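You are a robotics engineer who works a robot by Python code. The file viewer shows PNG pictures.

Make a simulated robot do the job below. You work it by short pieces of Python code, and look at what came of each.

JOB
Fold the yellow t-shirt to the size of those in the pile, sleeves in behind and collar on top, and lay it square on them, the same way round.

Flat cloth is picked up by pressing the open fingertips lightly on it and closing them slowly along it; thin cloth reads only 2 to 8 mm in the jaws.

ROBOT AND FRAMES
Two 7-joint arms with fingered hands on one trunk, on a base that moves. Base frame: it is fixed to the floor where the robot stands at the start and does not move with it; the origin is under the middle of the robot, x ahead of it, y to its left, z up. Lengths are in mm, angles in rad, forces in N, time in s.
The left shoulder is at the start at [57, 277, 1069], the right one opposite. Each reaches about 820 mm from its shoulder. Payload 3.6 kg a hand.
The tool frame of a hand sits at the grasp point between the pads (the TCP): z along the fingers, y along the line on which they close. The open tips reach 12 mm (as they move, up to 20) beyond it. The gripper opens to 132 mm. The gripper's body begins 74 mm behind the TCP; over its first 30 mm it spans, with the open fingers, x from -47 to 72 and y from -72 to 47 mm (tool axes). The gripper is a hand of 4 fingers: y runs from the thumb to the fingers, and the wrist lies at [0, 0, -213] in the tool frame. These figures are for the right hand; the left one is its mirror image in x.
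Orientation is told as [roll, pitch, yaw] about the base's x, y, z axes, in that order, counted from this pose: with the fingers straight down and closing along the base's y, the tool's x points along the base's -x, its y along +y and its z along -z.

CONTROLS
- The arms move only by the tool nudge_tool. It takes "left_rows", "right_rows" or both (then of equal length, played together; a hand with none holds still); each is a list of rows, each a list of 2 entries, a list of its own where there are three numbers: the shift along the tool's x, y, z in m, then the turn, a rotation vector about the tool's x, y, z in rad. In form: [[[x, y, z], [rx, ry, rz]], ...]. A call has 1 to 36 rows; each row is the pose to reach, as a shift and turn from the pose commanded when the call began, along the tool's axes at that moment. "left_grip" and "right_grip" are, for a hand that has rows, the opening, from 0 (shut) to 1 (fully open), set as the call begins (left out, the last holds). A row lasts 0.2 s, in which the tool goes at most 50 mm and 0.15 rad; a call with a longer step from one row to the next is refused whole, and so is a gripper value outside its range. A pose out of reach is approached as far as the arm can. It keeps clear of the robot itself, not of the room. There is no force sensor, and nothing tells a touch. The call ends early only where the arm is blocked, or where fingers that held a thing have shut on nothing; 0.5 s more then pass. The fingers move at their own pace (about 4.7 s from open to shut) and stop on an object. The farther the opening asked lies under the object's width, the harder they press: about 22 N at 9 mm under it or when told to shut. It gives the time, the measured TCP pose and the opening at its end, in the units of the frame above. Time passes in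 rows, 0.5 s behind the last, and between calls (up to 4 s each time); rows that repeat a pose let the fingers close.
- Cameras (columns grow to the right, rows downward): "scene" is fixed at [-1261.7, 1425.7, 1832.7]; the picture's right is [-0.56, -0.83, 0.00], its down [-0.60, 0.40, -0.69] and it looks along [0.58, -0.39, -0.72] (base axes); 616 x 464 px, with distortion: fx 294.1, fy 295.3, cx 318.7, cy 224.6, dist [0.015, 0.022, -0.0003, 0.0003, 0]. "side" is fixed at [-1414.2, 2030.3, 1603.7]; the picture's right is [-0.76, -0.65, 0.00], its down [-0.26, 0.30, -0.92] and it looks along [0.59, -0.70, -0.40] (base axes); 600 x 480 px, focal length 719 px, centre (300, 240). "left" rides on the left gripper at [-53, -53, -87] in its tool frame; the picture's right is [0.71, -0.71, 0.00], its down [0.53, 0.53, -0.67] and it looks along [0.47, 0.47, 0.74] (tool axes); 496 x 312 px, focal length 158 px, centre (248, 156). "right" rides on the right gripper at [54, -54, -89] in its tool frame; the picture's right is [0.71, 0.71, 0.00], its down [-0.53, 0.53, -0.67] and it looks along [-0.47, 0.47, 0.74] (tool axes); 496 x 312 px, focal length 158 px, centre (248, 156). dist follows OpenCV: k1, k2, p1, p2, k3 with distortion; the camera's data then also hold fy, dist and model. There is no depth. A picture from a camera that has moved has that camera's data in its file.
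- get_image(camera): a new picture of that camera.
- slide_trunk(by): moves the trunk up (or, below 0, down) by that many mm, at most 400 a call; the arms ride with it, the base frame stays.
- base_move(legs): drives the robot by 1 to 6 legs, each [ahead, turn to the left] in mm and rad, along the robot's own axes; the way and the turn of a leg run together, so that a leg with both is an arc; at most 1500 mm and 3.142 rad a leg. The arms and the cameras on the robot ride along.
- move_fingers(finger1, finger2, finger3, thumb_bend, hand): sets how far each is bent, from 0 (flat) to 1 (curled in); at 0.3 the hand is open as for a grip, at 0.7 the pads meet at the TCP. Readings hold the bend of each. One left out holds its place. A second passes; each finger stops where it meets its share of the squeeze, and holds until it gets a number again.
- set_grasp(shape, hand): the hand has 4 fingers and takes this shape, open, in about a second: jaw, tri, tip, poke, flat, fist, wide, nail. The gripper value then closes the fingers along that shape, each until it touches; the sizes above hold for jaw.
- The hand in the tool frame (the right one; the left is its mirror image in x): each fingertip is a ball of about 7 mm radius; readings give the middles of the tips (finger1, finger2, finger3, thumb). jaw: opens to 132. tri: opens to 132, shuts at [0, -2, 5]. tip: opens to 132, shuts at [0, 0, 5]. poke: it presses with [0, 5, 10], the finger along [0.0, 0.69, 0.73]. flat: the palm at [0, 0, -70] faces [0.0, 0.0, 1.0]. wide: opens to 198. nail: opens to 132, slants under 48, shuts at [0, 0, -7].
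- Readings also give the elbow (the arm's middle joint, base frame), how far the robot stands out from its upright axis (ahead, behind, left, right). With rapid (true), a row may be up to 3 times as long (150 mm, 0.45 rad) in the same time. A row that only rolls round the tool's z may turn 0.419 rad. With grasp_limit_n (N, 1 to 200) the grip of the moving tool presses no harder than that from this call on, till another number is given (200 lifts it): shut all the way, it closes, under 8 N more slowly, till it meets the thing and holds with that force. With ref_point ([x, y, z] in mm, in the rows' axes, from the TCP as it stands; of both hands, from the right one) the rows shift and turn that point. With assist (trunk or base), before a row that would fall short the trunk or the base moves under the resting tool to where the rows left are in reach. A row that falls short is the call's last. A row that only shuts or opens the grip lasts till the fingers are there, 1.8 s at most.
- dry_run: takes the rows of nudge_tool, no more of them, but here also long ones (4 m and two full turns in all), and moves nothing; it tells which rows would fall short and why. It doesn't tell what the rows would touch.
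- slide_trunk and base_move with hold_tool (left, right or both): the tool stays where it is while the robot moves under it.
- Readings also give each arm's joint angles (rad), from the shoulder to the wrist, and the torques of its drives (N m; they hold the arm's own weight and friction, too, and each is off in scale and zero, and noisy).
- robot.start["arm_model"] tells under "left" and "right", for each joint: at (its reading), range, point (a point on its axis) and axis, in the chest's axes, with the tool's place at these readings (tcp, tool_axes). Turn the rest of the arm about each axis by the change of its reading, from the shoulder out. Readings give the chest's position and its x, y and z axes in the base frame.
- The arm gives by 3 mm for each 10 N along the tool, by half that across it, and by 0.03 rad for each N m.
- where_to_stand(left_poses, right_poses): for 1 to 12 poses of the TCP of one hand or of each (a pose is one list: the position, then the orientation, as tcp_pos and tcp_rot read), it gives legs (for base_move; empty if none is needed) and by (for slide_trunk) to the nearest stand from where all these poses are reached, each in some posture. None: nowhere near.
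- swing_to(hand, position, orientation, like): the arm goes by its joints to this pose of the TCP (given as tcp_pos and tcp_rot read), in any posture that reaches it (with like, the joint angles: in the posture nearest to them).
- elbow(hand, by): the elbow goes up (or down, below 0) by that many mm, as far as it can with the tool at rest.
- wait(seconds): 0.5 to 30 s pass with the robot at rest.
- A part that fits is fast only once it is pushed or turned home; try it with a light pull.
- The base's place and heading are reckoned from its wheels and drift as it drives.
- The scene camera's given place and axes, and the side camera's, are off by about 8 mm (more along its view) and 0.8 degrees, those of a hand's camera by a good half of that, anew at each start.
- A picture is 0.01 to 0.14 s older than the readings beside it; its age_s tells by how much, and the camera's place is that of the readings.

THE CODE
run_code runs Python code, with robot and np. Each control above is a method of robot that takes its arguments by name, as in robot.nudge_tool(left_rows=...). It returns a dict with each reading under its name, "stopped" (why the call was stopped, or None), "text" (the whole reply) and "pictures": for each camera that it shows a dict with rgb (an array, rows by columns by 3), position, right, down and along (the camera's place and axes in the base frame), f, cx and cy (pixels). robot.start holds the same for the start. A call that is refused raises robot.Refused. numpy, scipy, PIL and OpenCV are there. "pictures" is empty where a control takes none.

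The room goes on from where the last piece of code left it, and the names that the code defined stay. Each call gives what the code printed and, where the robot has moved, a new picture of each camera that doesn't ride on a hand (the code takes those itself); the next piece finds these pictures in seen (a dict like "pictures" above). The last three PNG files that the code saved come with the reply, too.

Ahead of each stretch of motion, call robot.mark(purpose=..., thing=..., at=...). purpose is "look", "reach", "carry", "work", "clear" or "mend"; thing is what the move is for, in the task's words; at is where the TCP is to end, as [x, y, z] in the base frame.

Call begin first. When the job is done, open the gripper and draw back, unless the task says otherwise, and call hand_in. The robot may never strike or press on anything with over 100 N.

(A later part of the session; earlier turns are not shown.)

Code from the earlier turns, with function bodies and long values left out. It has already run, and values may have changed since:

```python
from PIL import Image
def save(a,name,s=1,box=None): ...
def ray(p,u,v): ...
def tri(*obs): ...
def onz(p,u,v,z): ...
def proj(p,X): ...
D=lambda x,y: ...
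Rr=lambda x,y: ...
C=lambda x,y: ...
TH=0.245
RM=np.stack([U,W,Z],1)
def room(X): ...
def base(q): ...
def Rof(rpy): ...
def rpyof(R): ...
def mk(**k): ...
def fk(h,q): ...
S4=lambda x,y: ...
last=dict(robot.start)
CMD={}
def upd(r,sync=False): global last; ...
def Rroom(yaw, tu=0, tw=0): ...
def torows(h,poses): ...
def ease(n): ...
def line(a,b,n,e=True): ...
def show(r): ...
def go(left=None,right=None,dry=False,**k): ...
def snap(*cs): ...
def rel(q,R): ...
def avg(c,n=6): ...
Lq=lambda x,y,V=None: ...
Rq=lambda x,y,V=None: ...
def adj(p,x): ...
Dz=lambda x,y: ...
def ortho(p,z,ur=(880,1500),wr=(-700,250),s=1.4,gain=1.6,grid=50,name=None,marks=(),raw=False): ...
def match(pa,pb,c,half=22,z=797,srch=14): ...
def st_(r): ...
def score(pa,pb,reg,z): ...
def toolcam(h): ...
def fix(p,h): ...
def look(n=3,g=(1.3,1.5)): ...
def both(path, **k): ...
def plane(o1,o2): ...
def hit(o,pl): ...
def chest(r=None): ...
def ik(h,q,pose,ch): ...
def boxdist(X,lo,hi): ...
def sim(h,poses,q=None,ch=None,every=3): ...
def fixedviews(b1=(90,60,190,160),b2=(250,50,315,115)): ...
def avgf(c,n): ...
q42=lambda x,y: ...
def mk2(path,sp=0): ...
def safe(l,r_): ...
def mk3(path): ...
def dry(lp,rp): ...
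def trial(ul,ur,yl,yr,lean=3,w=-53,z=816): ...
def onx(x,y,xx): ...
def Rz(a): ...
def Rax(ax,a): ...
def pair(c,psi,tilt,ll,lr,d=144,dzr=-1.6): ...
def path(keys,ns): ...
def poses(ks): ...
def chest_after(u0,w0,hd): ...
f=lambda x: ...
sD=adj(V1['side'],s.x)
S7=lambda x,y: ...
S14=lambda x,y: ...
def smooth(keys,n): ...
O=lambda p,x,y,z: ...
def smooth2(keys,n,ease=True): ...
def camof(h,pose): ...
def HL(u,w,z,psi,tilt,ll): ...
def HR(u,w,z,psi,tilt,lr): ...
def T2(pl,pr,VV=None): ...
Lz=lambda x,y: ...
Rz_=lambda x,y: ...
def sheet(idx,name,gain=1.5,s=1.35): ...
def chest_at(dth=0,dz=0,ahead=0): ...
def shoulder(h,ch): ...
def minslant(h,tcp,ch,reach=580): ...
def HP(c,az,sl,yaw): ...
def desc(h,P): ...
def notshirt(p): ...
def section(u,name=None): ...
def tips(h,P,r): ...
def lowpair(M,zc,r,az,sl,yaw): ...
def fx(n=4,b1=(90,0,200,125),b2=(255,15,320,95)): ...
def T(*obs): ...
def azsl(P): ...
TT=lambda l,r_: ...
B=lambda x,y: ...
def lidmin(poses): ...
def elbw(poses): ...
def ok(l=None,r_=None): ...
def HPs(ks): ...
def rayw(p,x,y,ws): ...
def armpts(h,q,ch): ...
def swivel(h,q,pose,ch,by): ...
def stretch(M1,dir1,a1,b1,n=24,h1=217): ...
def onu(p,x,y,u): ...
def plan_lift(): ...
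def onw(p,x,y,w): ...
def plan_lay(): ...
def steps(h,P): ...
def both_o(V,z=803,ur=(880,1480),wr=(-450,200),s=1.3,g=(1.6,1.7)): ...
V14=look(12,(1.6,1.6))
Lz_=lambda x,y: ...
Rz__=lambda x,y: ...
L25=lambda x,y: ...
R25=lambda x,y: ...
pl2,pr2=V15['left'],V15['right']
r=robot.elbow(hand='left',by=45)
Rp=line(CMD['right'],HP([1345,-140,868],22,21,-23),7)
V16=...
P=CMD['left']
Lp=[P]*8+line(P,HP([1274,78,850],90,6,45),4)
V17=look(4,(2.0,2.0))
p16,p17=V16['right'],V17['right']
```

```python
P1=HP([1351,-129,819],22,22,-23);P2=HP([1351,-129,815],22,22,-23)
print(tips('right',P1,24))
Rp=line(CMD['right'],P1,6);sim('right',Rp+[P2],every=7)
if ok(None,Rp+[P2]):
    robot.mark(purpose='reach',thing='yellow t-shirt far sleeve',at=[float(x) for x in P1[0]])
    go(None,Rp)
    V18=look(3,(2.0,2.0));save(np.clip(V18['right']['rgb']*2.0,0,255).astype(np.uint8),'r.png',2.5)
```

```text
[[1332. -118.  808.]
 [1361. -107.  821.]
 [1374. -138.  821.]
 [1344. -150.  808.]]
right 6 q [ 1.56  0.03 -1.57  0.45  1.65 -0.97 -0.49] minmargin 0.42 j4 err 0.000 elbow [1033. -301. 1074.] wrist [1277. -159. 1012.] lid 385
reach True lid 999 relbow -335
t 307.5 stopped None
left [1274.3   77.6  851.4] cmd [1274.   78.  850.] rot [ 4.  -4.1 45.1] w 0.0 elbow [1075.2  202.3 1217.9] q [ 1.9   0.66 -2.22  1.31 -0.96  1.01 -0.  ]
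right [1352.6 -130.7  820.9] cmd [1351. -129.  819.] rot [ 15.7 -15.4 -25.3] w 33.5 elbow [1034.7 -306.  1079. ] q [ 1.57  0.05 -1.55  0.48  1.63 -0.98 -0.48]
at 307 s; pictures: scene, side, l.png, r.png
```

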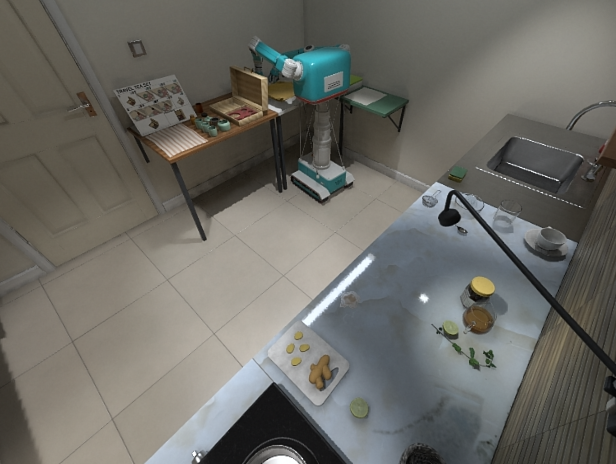

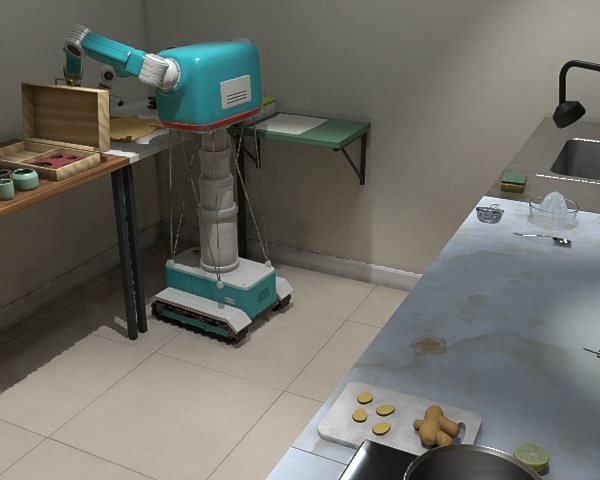

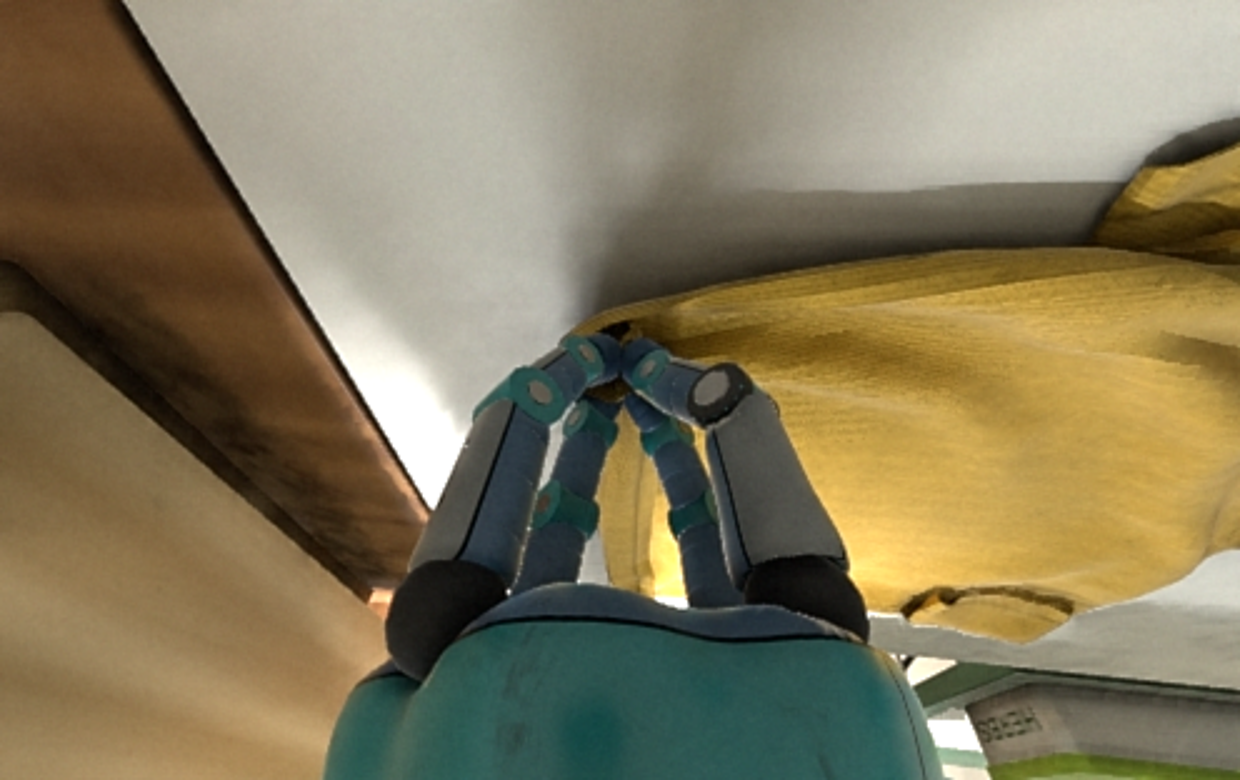

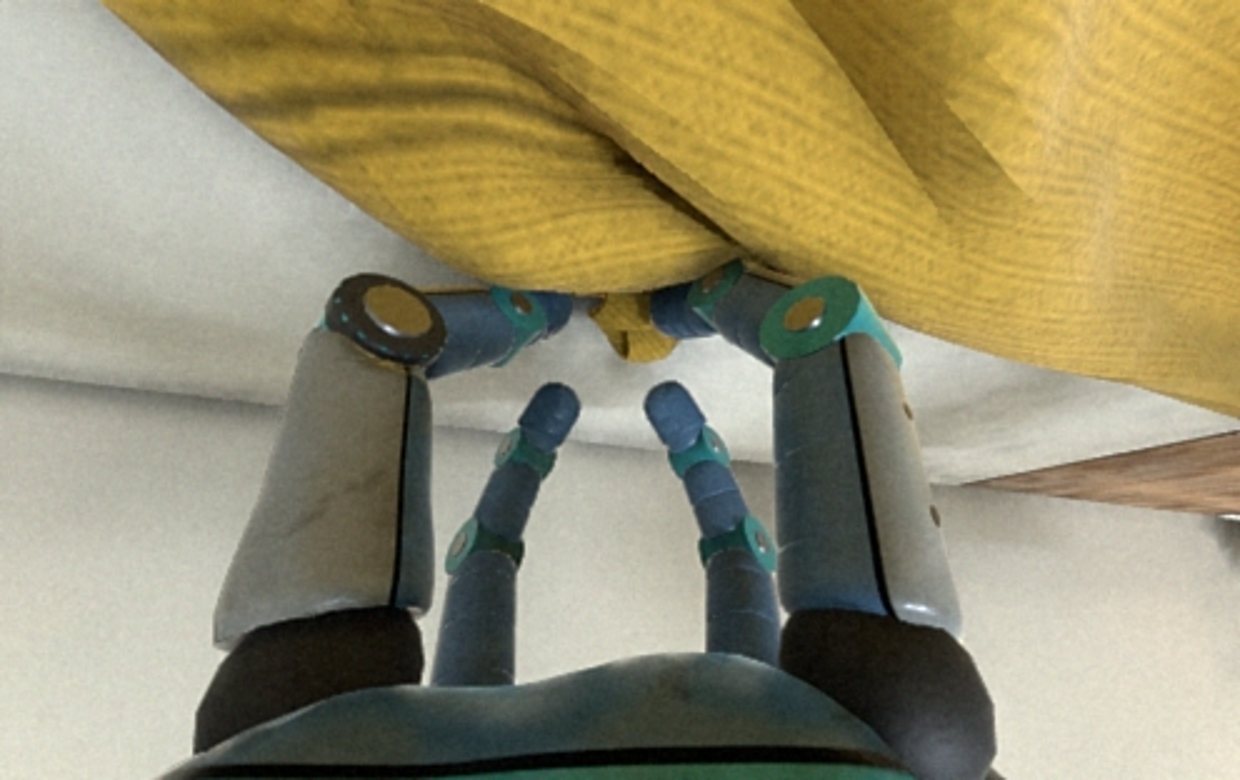

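```python
Rp=line(P1,P2,6,e=False)+[P2]*2+line(P2,HP([1352,-150,858],22,22,-23),5)
go(None,Rp,right_grip=0.0);print(last['right_fingertips'])
V19=look(3,(2.0,2.0))
```

```text
t 312.2 stopped None
left [1274.5   78.3  851. ] cmd [1274.   78.  850.] rot [ 4.  -4.1 45.1] w 0.0 elbow [1074.2  202.3 1218. ] q [ 1.9   0.66 -2.22  1.31 -0.96  1.01 -0.  ]
right [1353.6 -152.   858.7] cmd [1352. -150.  858.] rot [ 15.7 -15.4 -25.3] w 0.0 elbow [1044.8 -344.  1111.8] q [ 1.64  0.2  -1.59  0.69  1.67 -1.   -0.4 ]
[[8.3, 0.2, 7.7], [0.0, 7.2, 7.3], [-8.2, 0.2, 8.4], [-0.3, -5.9, 7.2]]
at 312 s; pictures: scene, side, l.png, r.png
```

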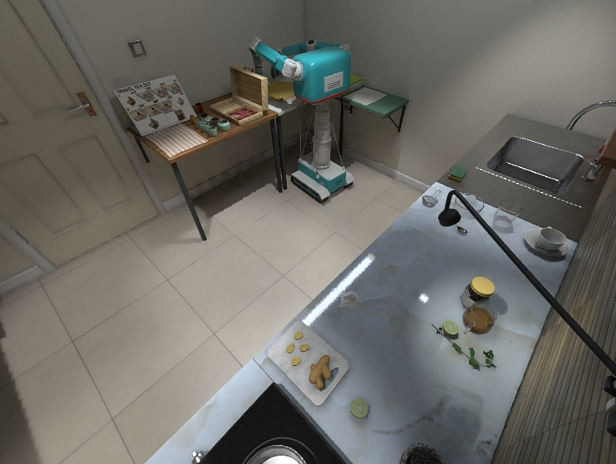

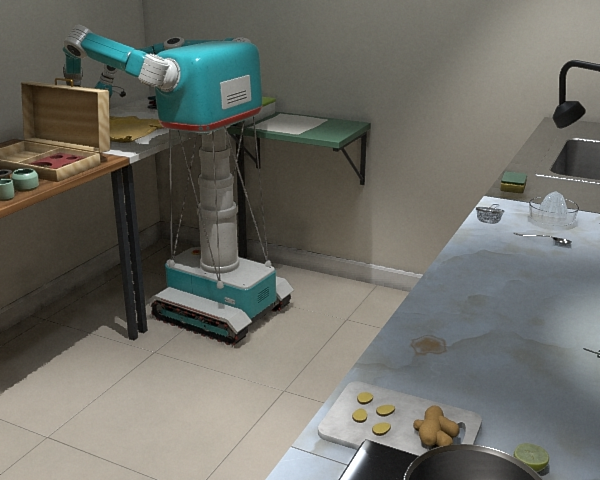

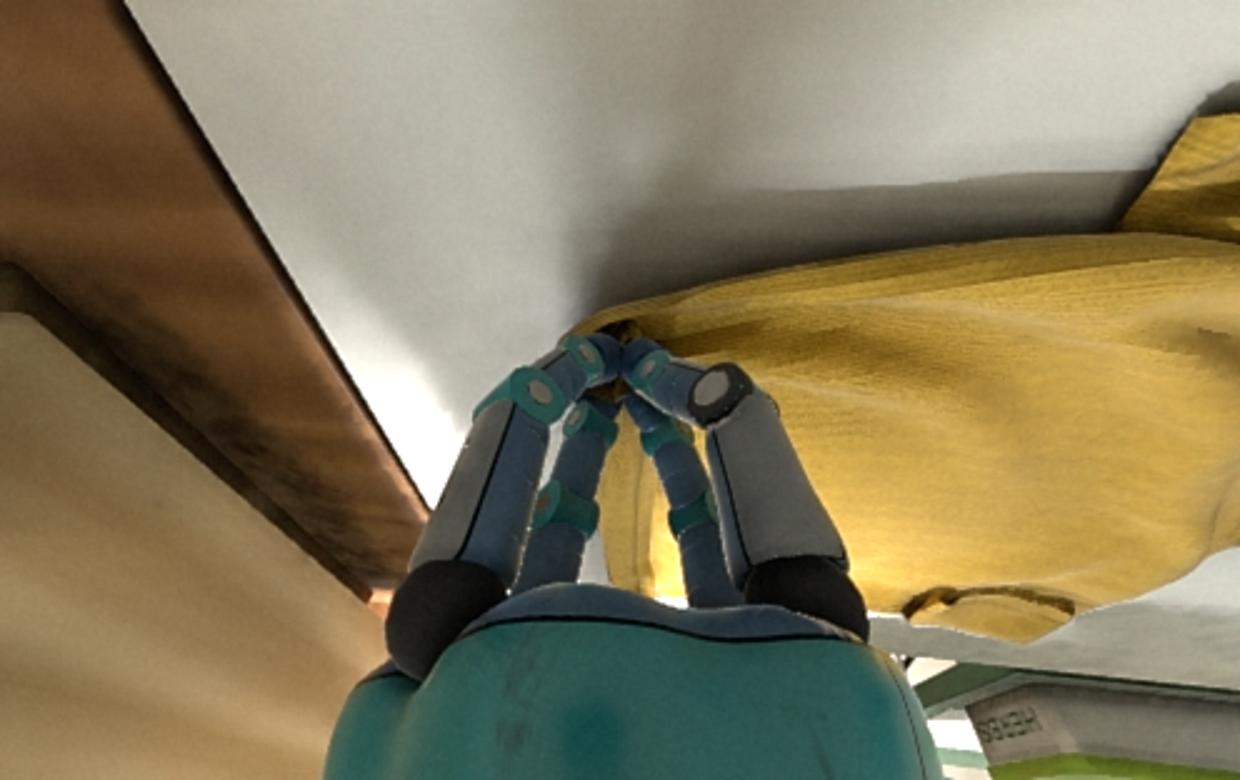

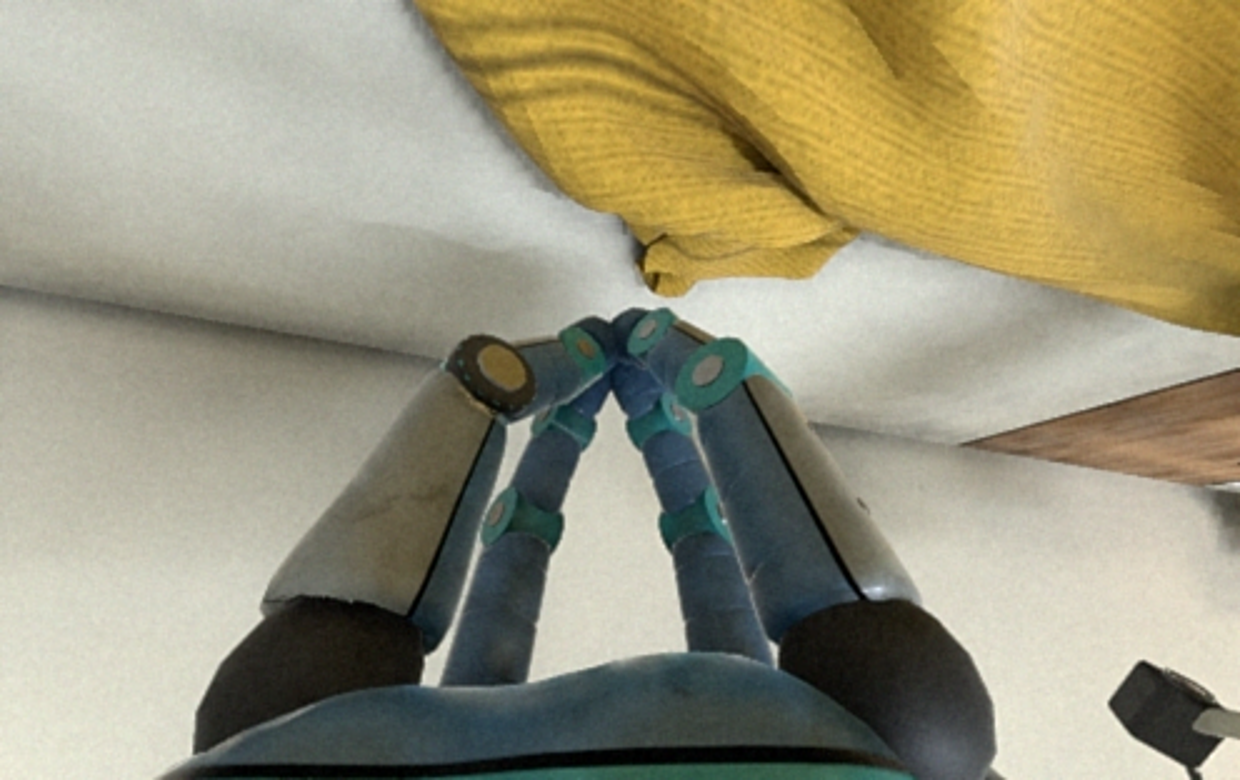

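```python
a=np.mean([robot.get_image(camera='side')['pictures']['side']['rgb'] for _ in range(8)],0)
Image.fromarray(np.clip(a*2.0,0,255).astype(np.uint8)).crop((100,110,300,360)).resize((1000,1250),Image.LANCZOS).save('f.png')
A=ortho(dict(sD,rgb=a.astype(np.uint8)),0,(350,1150),(-450,400),1.1,2.2,50,'o.png')
print(room(np.array(list(last['robot x, y, heading'][:2])+[0])),last['robot x, y, heading'][2]-TH,last['stands out'])
print(robot.start['text'][:1500])
```

```text
[ 707.5 -104.2    0. ] -0.08099999999999999 [680.0, 260.0, 410.0, 350.0]
clock: 0.0
left_tcp_pos: [411.0, 313.1, 962.3]
left_tcp_rot: [0.0, -0.004, -0.005]
left_grip_width: 131.8
left_shape: jaw
left_bend: [0.3, 0.3, 0.3, 0.3]
left_fingertips: [[-73.0, 0.0, 5.5], [0.5, 73.4, 4.8], [72.8, 0.2, 5.0], [0.3, -73.1, 4.3]]
left_joint angles: [1.461, 1.4, -1.035, 2.014, -1.307, 1.696, -0.599]
left_joint torques: [10.22, 4.44, 4.9, -1.66, 0.01, -0.03, -0.03]
left_elbow: [225.8, 533.0, 1132.8]
right_tcp_pos: [476.1, -79.8, 996.2]
right_tcp_rot: [-0.005, 0.004, -0.002]
right_grip_width: 131.8
right_shape: jaw
right_bend: [0.3, 0.3, 0.3, 0.3]
right_fingertips: [[72.0, -0.3, 4.6], [-0.1, 71.7, 5.1], [-72.3, 0.7, 5.4], [0.4, -72.7, 4.8]]
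right_joint angles: [1.827, 0.681, -1.229, 1.485, 1.833, -1.717, -0.349]
right_joint torques: [12.74, 4.74, 6.09, -0.17, -0.16, -0.07, -0.04]
right_elbow: [352.0, -336.1, 1163.1]
trunk travel left (down, up): [-331.0, 345.0]
robot x, y, heading: [1.7, 1.7, -0.002]
stands out: [560.0, 250.0, 600.0, 400.0]
chest position: [16.6, 0.1, 1053.7]
chest axes: [[0.9972, 0.0, -0.075], [0.0, 1.0, 0.0], [0.075, 0.0, 0.9972]]
at 313 s; pictures: f.png, o.png
```

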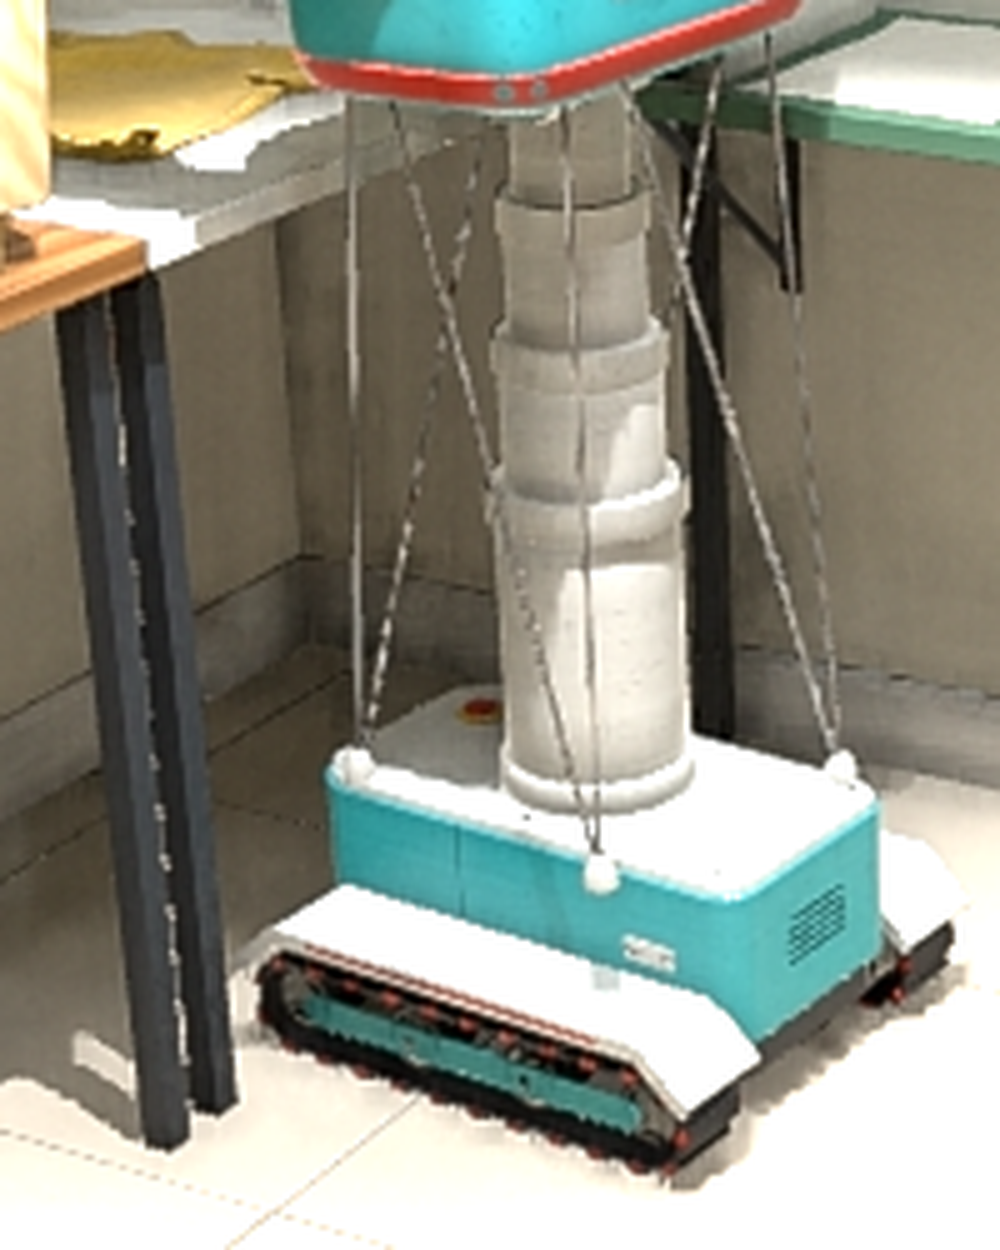

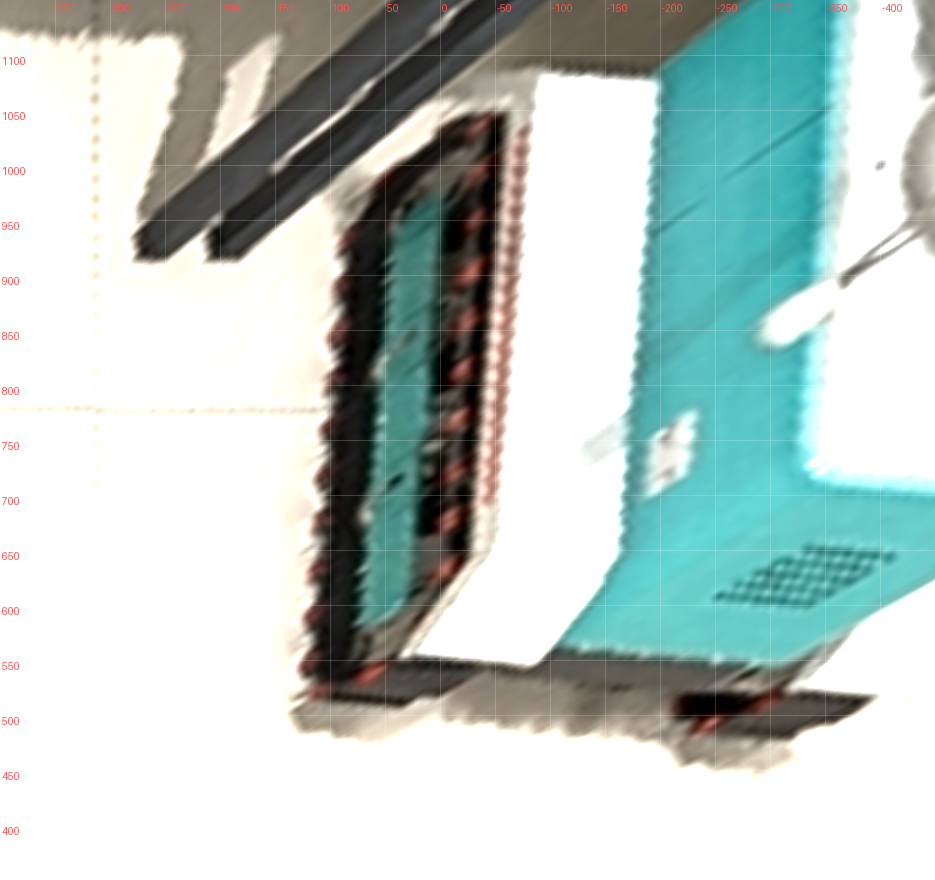

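```python
S=lambda x,y:(100+x/5,110+y/5)
for z in (880,900,920):print('top anchors',z,room(onz(sD,*S(350,97),z)),room(onz(sD,*S(392,103),z)))
print('front anchor',onw(sD,*S(355,765),-117))
# rods seen by the left camera in V14 (trunk +50): intersect with z=799
for x,y in [(573,455),(588,455),(735,440),(750,440)]:
    c,d=ray(V14['left'],x/2.5,y/2.5);c=room(c);d=RM.T@d;print([(c+d*(u-c[0])/d[0]).round().tolist() for u in (780,820,860)])
ch=chest_at(0.22,0,20)
print(shoulder) 
for h,P in (('left',[CMD['left'],HP([1290,150,850],90,18,45)]),('right',[CMD['right'],HP([1362,-122,812],22,4,-23),HP([1358,-122,812],22,0,-23)])):
    q,_=ik(h,last[h+'_joint angles'],CMD[h],ch);sim(h,P,q=q,ch=ch,every=1)
print(room(onz(V19['right'],668/2.5,296/2.5,810)),room(onz(V19['right'],645/2.5,265/2.5,808)),room(onz(V19['right'],812/2.5,277/2.5,815)))
```

```text
top anchors 880 [800.9  72.9 880. ] [761.  73. 880.]
top anchors 900 [754.7 134.5 900. ] [715.8 134.5 900. ]
top anchors 920 [708.3 196.1 920. ] [670.7 196.1 920. ]
front anchor [ 992. -117.  180.]
[[780.0, 58.0, 704.0], [820.0, 55.0, 742.0], [860.0, 53.0, 780.0]]
[[780.0, 33.0, 708.0], [820.0, 33.0, 745.0], [860.0, 33.0, 783.0]]
[[780.0, -220.0, 704.0], [820.0, -199.0, 742.0], [860.0, -178.0, 780.0]]
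[[780.0, -245.0, 708.0], [820.0, -222.0, 745.0], [860.0, -199.0, 783.0]]
<function shoulder at 0x7f7c2175ac00>
left 0 q [ 1.86  0.34 -2.1   1.   -0.94  1.14 -0.14] minmargin 0.47 j3 err 0.000 elbow [1045.  187. 1180.] wrist [1274.   56. 1062.] lid 114
left 1 q [ 1.84  0.32 -2.21  0.89 -1.02  1.23 -0.19] minmargin 0.36 j3 err 0.000 elbow [1046.  186. 1171.] wrist [1290.   84. 1052.] lid 104
right 0 q [ 1.65  0.68 -1.73  1.35  1.51 -0.92  0.06] minmargin 0.84 j3 err 0.000 elbow [1125. -404. 1155.] wrist [1278. -180. 1056.] lid 406
right 1 q [ 1.56  0.26 -1.65  0.55  1.83 -1.25 -0.46] minmargin 0.51 j4 err 0.000 elbow [1116. -288. 1089.] wrist [1348. -128. 1024.] lid 373
right 2 q [ 1.54  0.04 -1.61  0.09  1.87 -1.39 -0.7 ] minmargin 0.06 j4 err 0.006 elbow [1089. -228. 1067.] wrist [1356. -123. 1025.] lid 372
[1371.9 -123.3  810. ] [1362.2 -137.3  808. ] [1339.7  -86.1  815. ]
at 313 s; pictures: none, as the robot has not moved
```

```python
robot.mark(purpose='mend',thing='yellow t-shirt far sleeve',at=[float(x) for x in base(np.array([1358,-120,812.]))])
r=robot.base_move(legs=[[30,0.22]],hold_tool='both');upd(r);show(r)
print(room(np.array(list(last['robot x, y, heading'][:2])+[0])),last['robot x, y, heading'][2]-TH)
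if r['stopped']:print(r['text'])
Rp=line(CMD['right'],HP([1354,-122,848],22,0,-23),7);sim('right',Rp+[HP([1358,-120,809],22,0,-23)],every=7)
if not r['stopped'] and ok(None,Rp):
    go(None,Rp,right_grip=0.34)
    V20=look(4,(2.0,2.0));both_o(V20,808,(1200,1450),(-300,150),1.9,(1.9,1.9))
```

```text
t 316.2 stopped None
left [1270.5   84.8  850.8] cmd [1274.   78.  850.] rot [ 4.4 -4.  45.4] w 0.0 elbow [1047.7  195.6 1195. ] q [ 1.88  0.41 -2.1   1.12 -0.96  1.11 -0.1 ]
right [1353.1 -144.6  858.5] cmd [1352. -150.  858.] rot [ 16.  -15.4 -24.9] w 0.0 elbow [1137.7 -409.3 1156. ] q [ 1.66  0.66 -1.71  1.38  1.47 -0.94  0.12]
[ 734.7 -119.1    0. ] 0.15500000000000003
right 6 q [ 1.62  0.28 -1.61  0.61  1.85 -1.37 -0.4 ] minmargin 0.57 j4 err 0.000 elbow [1130. -298. 1111.] wrist [1354. -122. 1061.] lid 371
right 7 q [ 1.55  0.16 -1.62  0.4   1.84 -1.34 -0.51] minmargin 0.36 j4 err 0.000 elbow [1118. -271. 1080.] wrist [1358. -120. 1022.] lid 369
reach True lid 999 relbow -406
t 318.7 stopped None
left [1269.8   84.9  850.7] cmd [1274.   78.  850.] rot [ 4.4 -4.  45.4] w 0.0 elbow [1047.7  195.6 1195. ] q [ 1.88  0.42 -2.1   1.12 -0.96  1.1  -0.11]
right [1354.2 -115.9  848.5] cmd [1354. -122.  848.] rot [  0.1   0.  -22.6] w 45.6 elbow [1127.8 -292.3 1108.9] q [ 1.61  0.26 -1.59  0.58  1.83 -1.38 -0.41]
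at 319 s; pictures: scene, side, l.png, r.png, o.png
```

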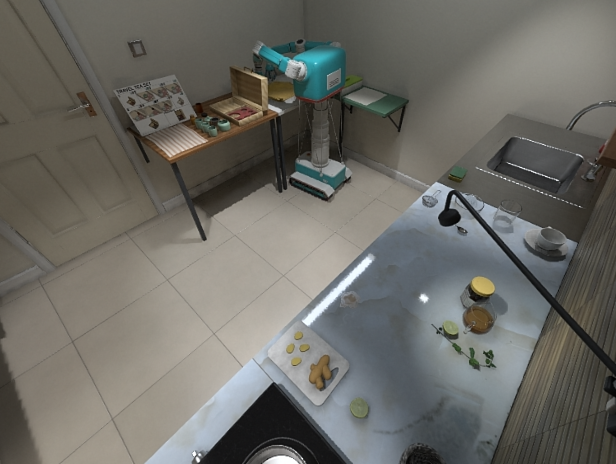

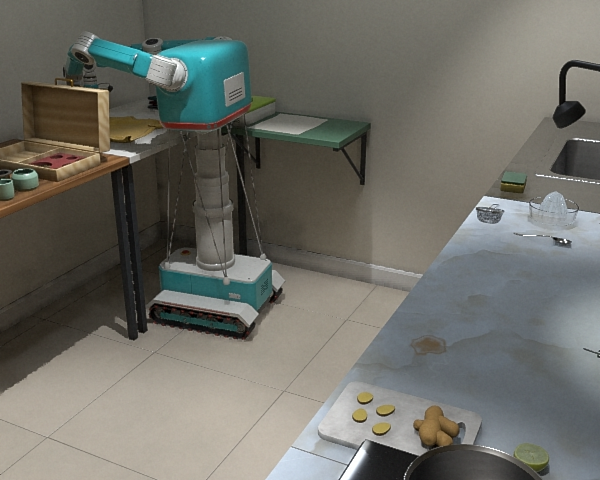

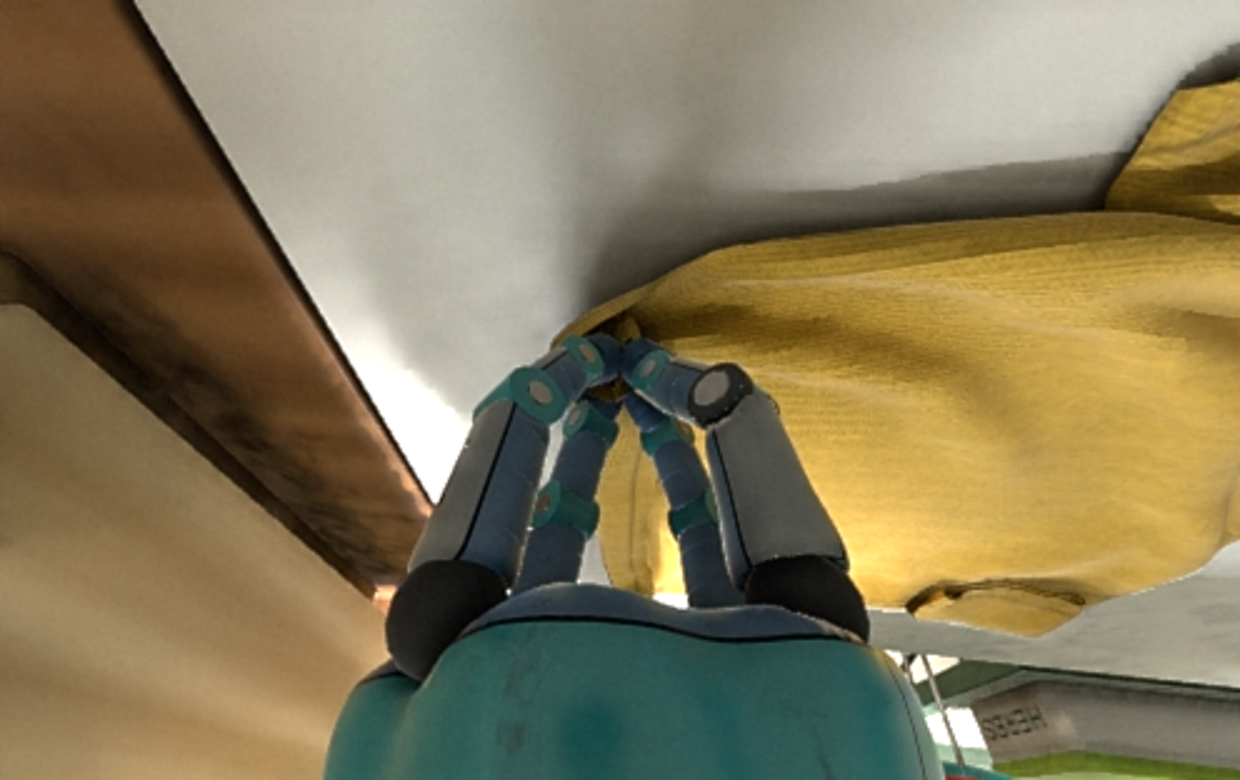

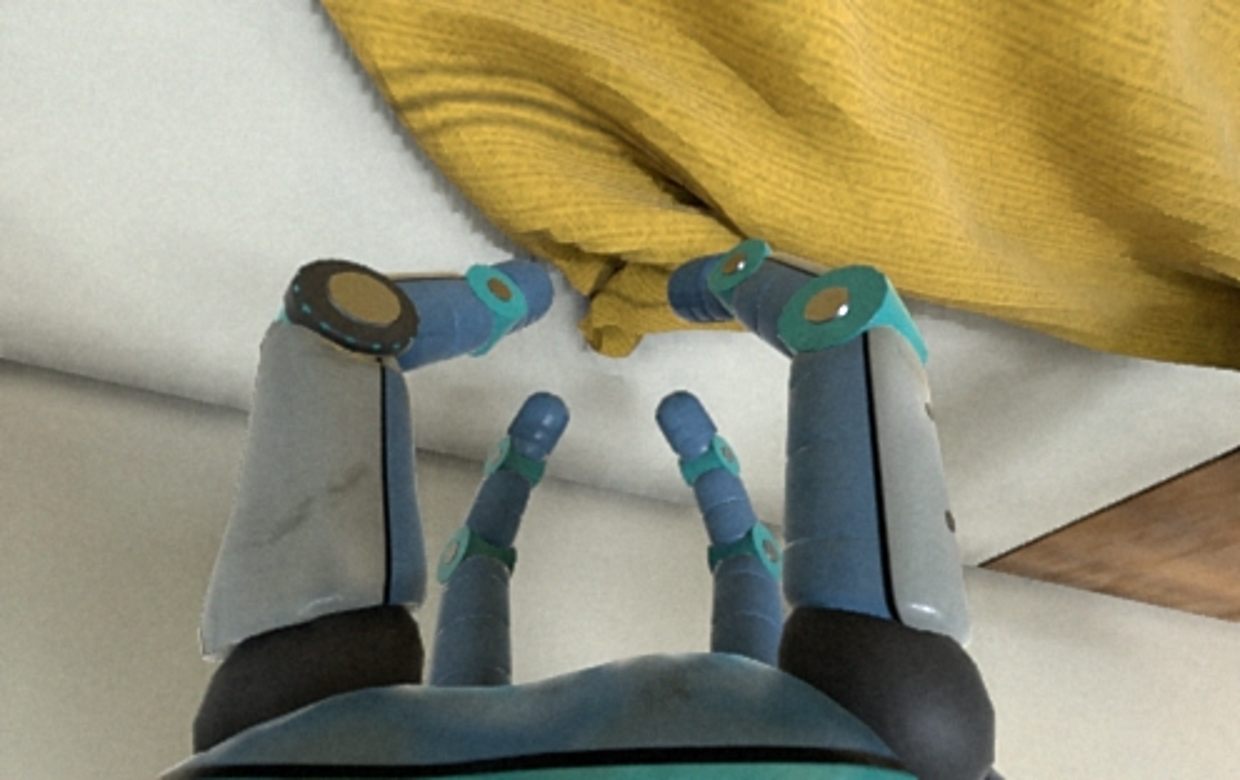

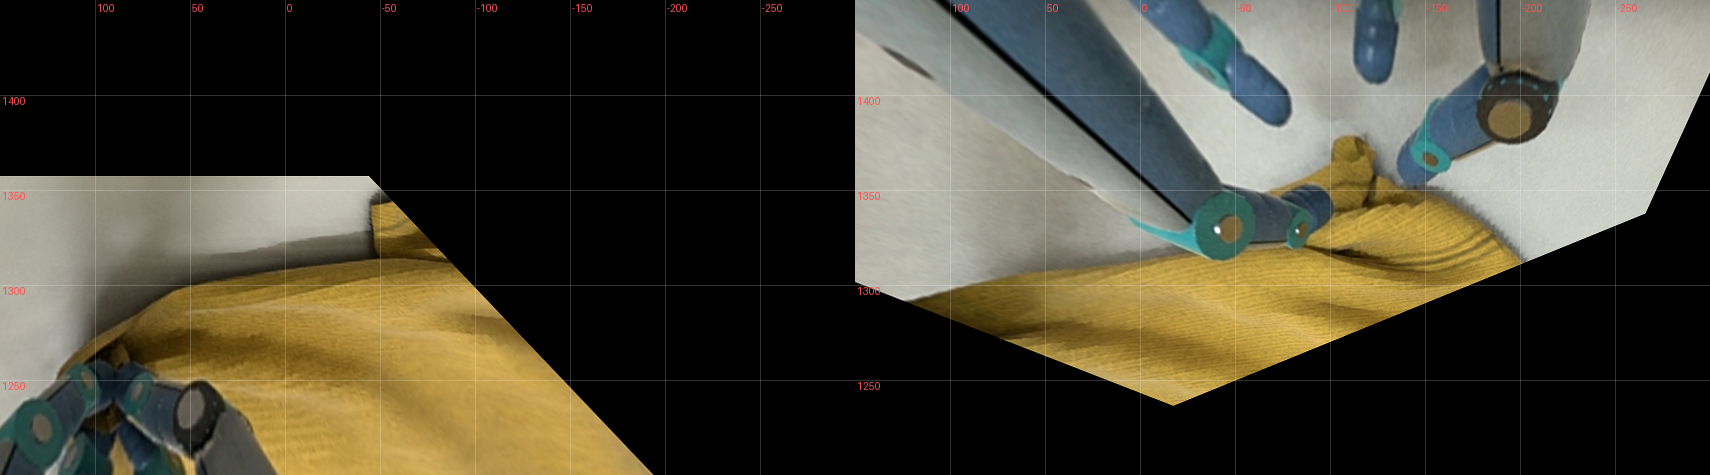

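```python
show(last)
def sync():
    for h in ('left','right'):CMD[h]=(np.array(last[h+'_tcp_pos'],float)-[0,0,0.8],Rof(last[h+'_tcp_rot']))
sync()
P1=HP([1363,-108,809.5],22,0,-23)
Rp=line(CMD['right'],P1,5);sim('right',Rp,every=5)
if ok(None,Rp):
    go(None,Rp,right_grip=0.27)
    V21=look(3,(2.0,2.0));save(np.clip(V21['right']['rgb']*2.0,0,255).astype(np.uint8),'r.png',2.5)
```

```text
t 318.7 stopped None
left [1269.8   84.9  850.7] cmd [1274.   78.  850.] rot [ 4.4 -4.  45.4] w 0.0 elbow [1047.7  195.6 1195. ] q [ 1.88  0.42 -2.1   1.12 -0.96  1.1  -0.11]
right [1354.2 -115.9  848.5] cmd [1354. -122.  848.] rot [  0.1   0.  -22.6] w 45.6 elbow [1127.8 -292.3 1108.9] q [ 1.61  0.26 -1.59  0.58  1.83 -1.38 -0.41]
right 2 q [ 1.57  0.07 -1.58  0.21  1.83 -1.4  -0.59] minmargin 0.18 j4 err 0.001 elbow [1105. -244. 1079.] wrist [1359. -111. 1037.] lid 361
right 3 q [ 1.55  0.06 -1.57  0.21  1.82 -1.39 -0.59] minmargin 0.18 j4 err 0.022 elbow [1105. -244. 1074.] wrist [1358. -111. 1028.] lid 360
right 4 q [ 1.54  0.06 -1.56  0.21  1.81 -1.38 -0.59] minmargin 0.18 j4 err 0.031 elbow [1104. -244. 1071.] wrist [1357. -111. 1022.] lid 359
right hand would fall short: row 4, 5 (row 4: the arm is stretched; short by 5.0 mm and 0.0 rad; the last pose is in reach with the trunk moved by -50.0 mm; with assist the robot looks for a place from which the rows are in reach)
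right fingertips at the last pose, as now bent (base frame): [[1320.0, 230.0, 806.0], [1353.0, 255.0, 806.0], [1377.0, 221.0, 806.0], [1344.0, 196.0, 806.0]]
reach False lid 999 relbow -283
at 319 s; pictures: scene, side
```

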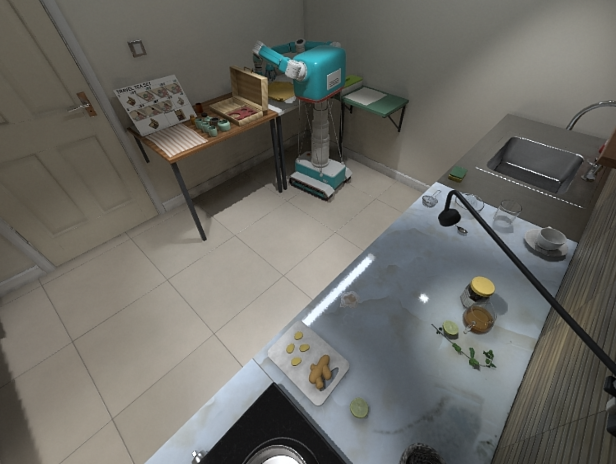

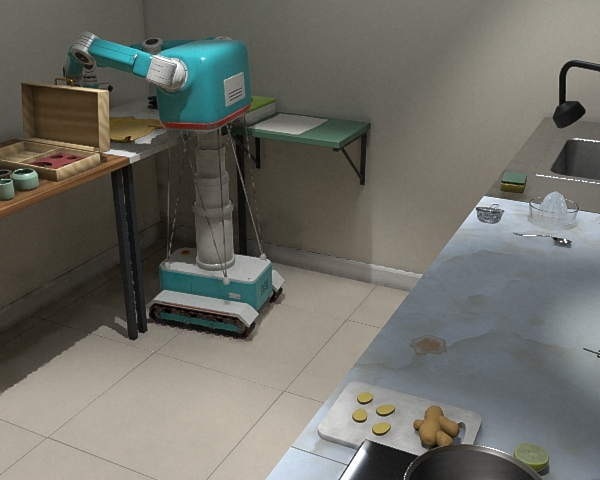

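```python
for sl in (2.5,3,3.5,4):
    P1=HP([1362,-109,809.5],27,sl,-23)
    Rp=line(CMD['right'],P1,5)
    if ok(None,Rp):
        print('slant',sl)
        go(None,Rp,right_grip=0.27)
        V21=look(3,(2.0,2.0));save(np.clip(V21['right']['rgb']*2.0,0,255).astype(np.uint8),'r.png',2.5);break
```

```text
reach True lid 999 relbow -288
slant 2.5
t 320.2 stopped None
left [1269.6   84.3  851.3] cmd [1269.8   84.9  849.9] rot [ 4.4 -4.1 45.4] w 0.0 elbow [1047.4  194.9 1194. ] q [ 1.88  0.41 -2.1   1.12 -0.96  1.11 -0.11]
right [1361.8 -109.4  813.6] cmd [1362.  -109.   809.5] rot [  2.   -1.5 -22.9] w 34.7 elbow [1118.7 -274.6 1083. ] q [ 1.55  0.18 -1.58  0.45  1.79 -1.31 -0.47]
at 320 s; pictures: scene, side, l.png, r.png
```

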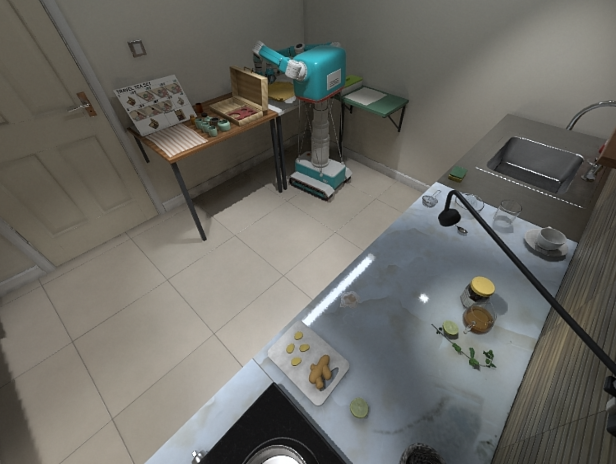

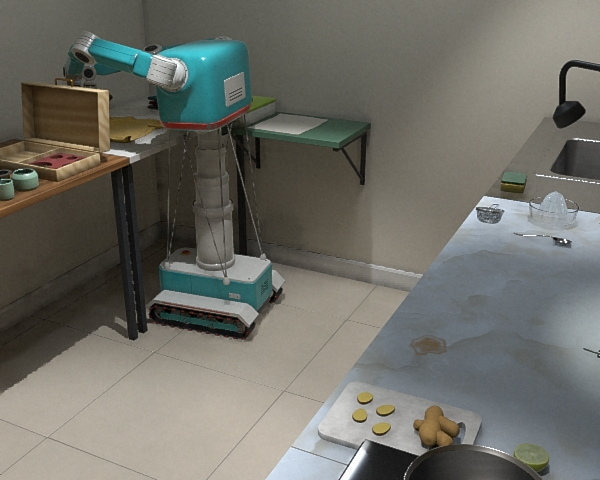

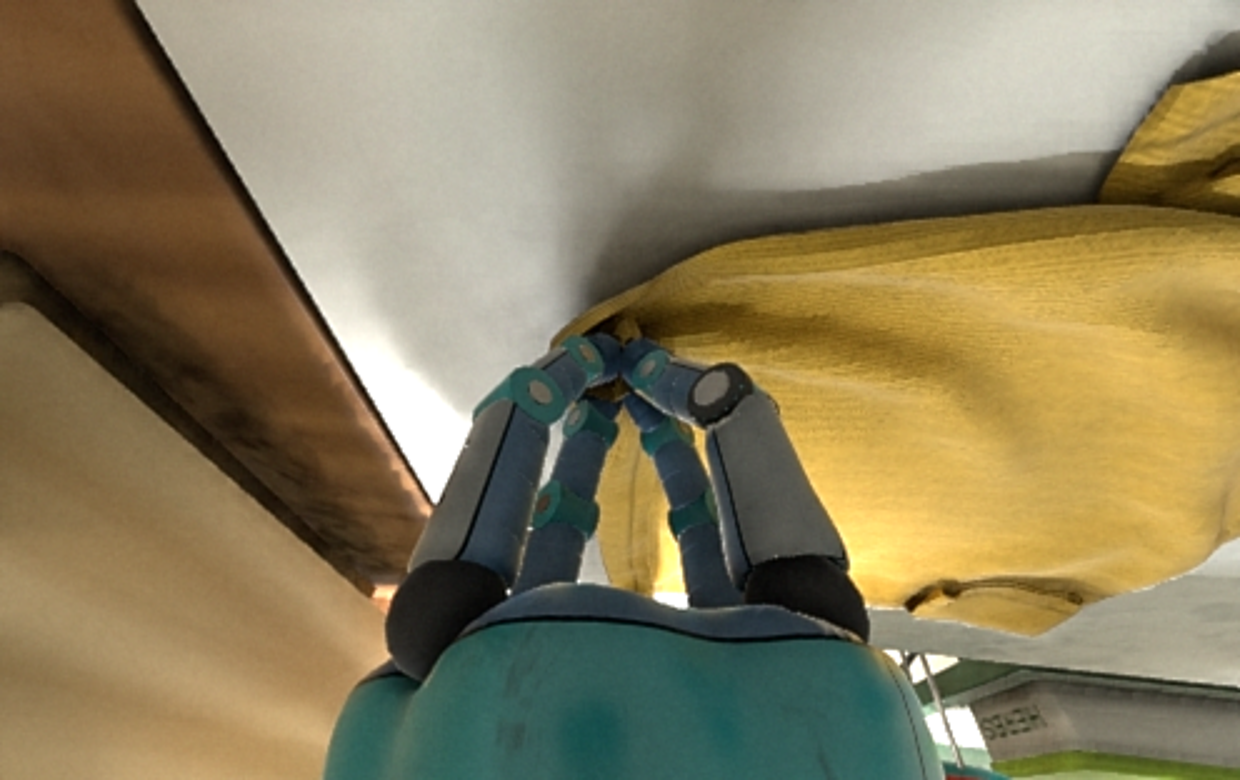

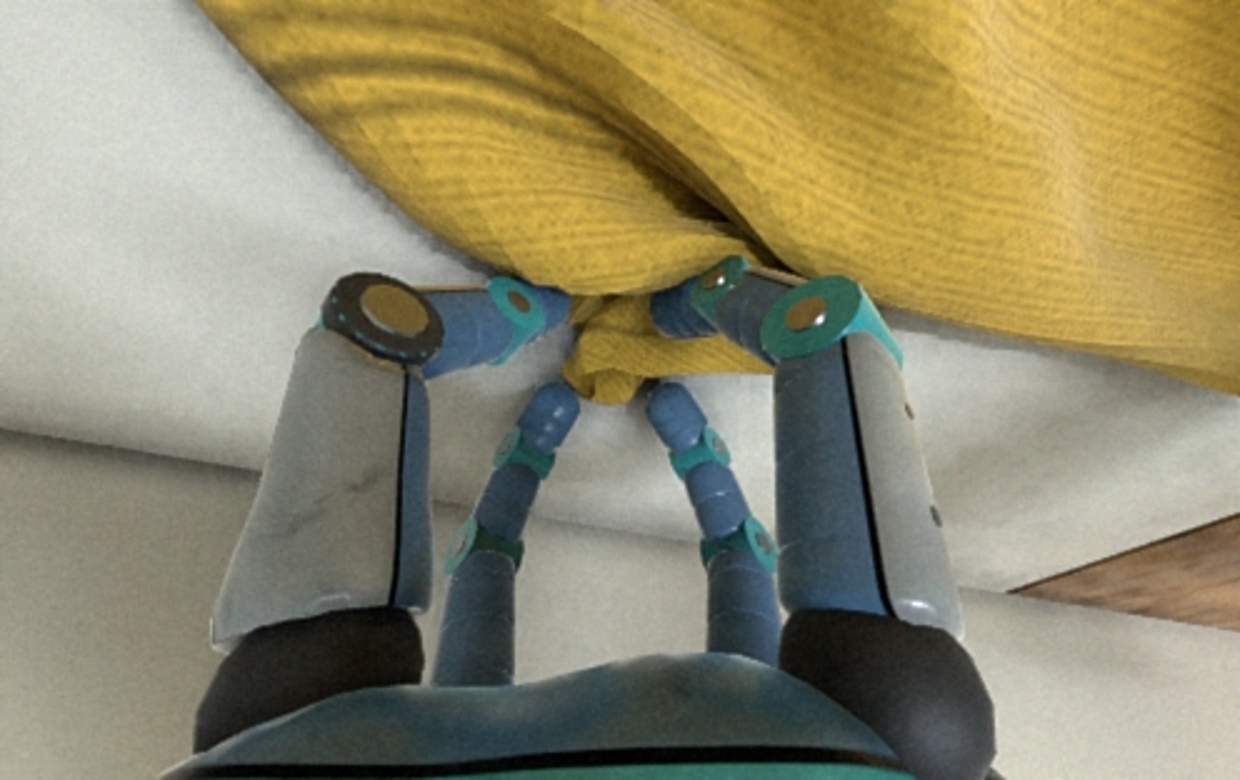

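```python
P1=CMD['right']
Rp=[P1]*9+line(P1,HP([1362,-128,858],27,4,-23),5)
go(None,Rp,right_grip=0.0);print(last['right_fingertips'])
V22=look(3,(2.0,2.0))
```

```text
t 325.0 stopped None
left [1270.    84.3  851.2] cmd [1269.8   84.9  849.9] rot [ 4.4 -4.  45.4] w 0.0 elbow [1047.9  195.8 1195. ] q [ 1.88  0.42 -2.1   1.12 -0.96  1.11 -0.1 ]
right [1362.5 -128.3  858.7] cmd [1362. -128.  858.] rot [  2.9  -2.4 -22.9] w 1.6 elbow [1135.5 -324.1 1123.8] q [ 1.63  0.38 -1.61  0.76  1.82 -1.3  -0.34]
[[10.6, -0.1, 3.5], [-0.4, 8.6, 6.1], [-9.2, -0.3, 5.8], [0.5, -7.1, 5.7]]
at 325 s; pictures: scene, side, l.png, r.png
```

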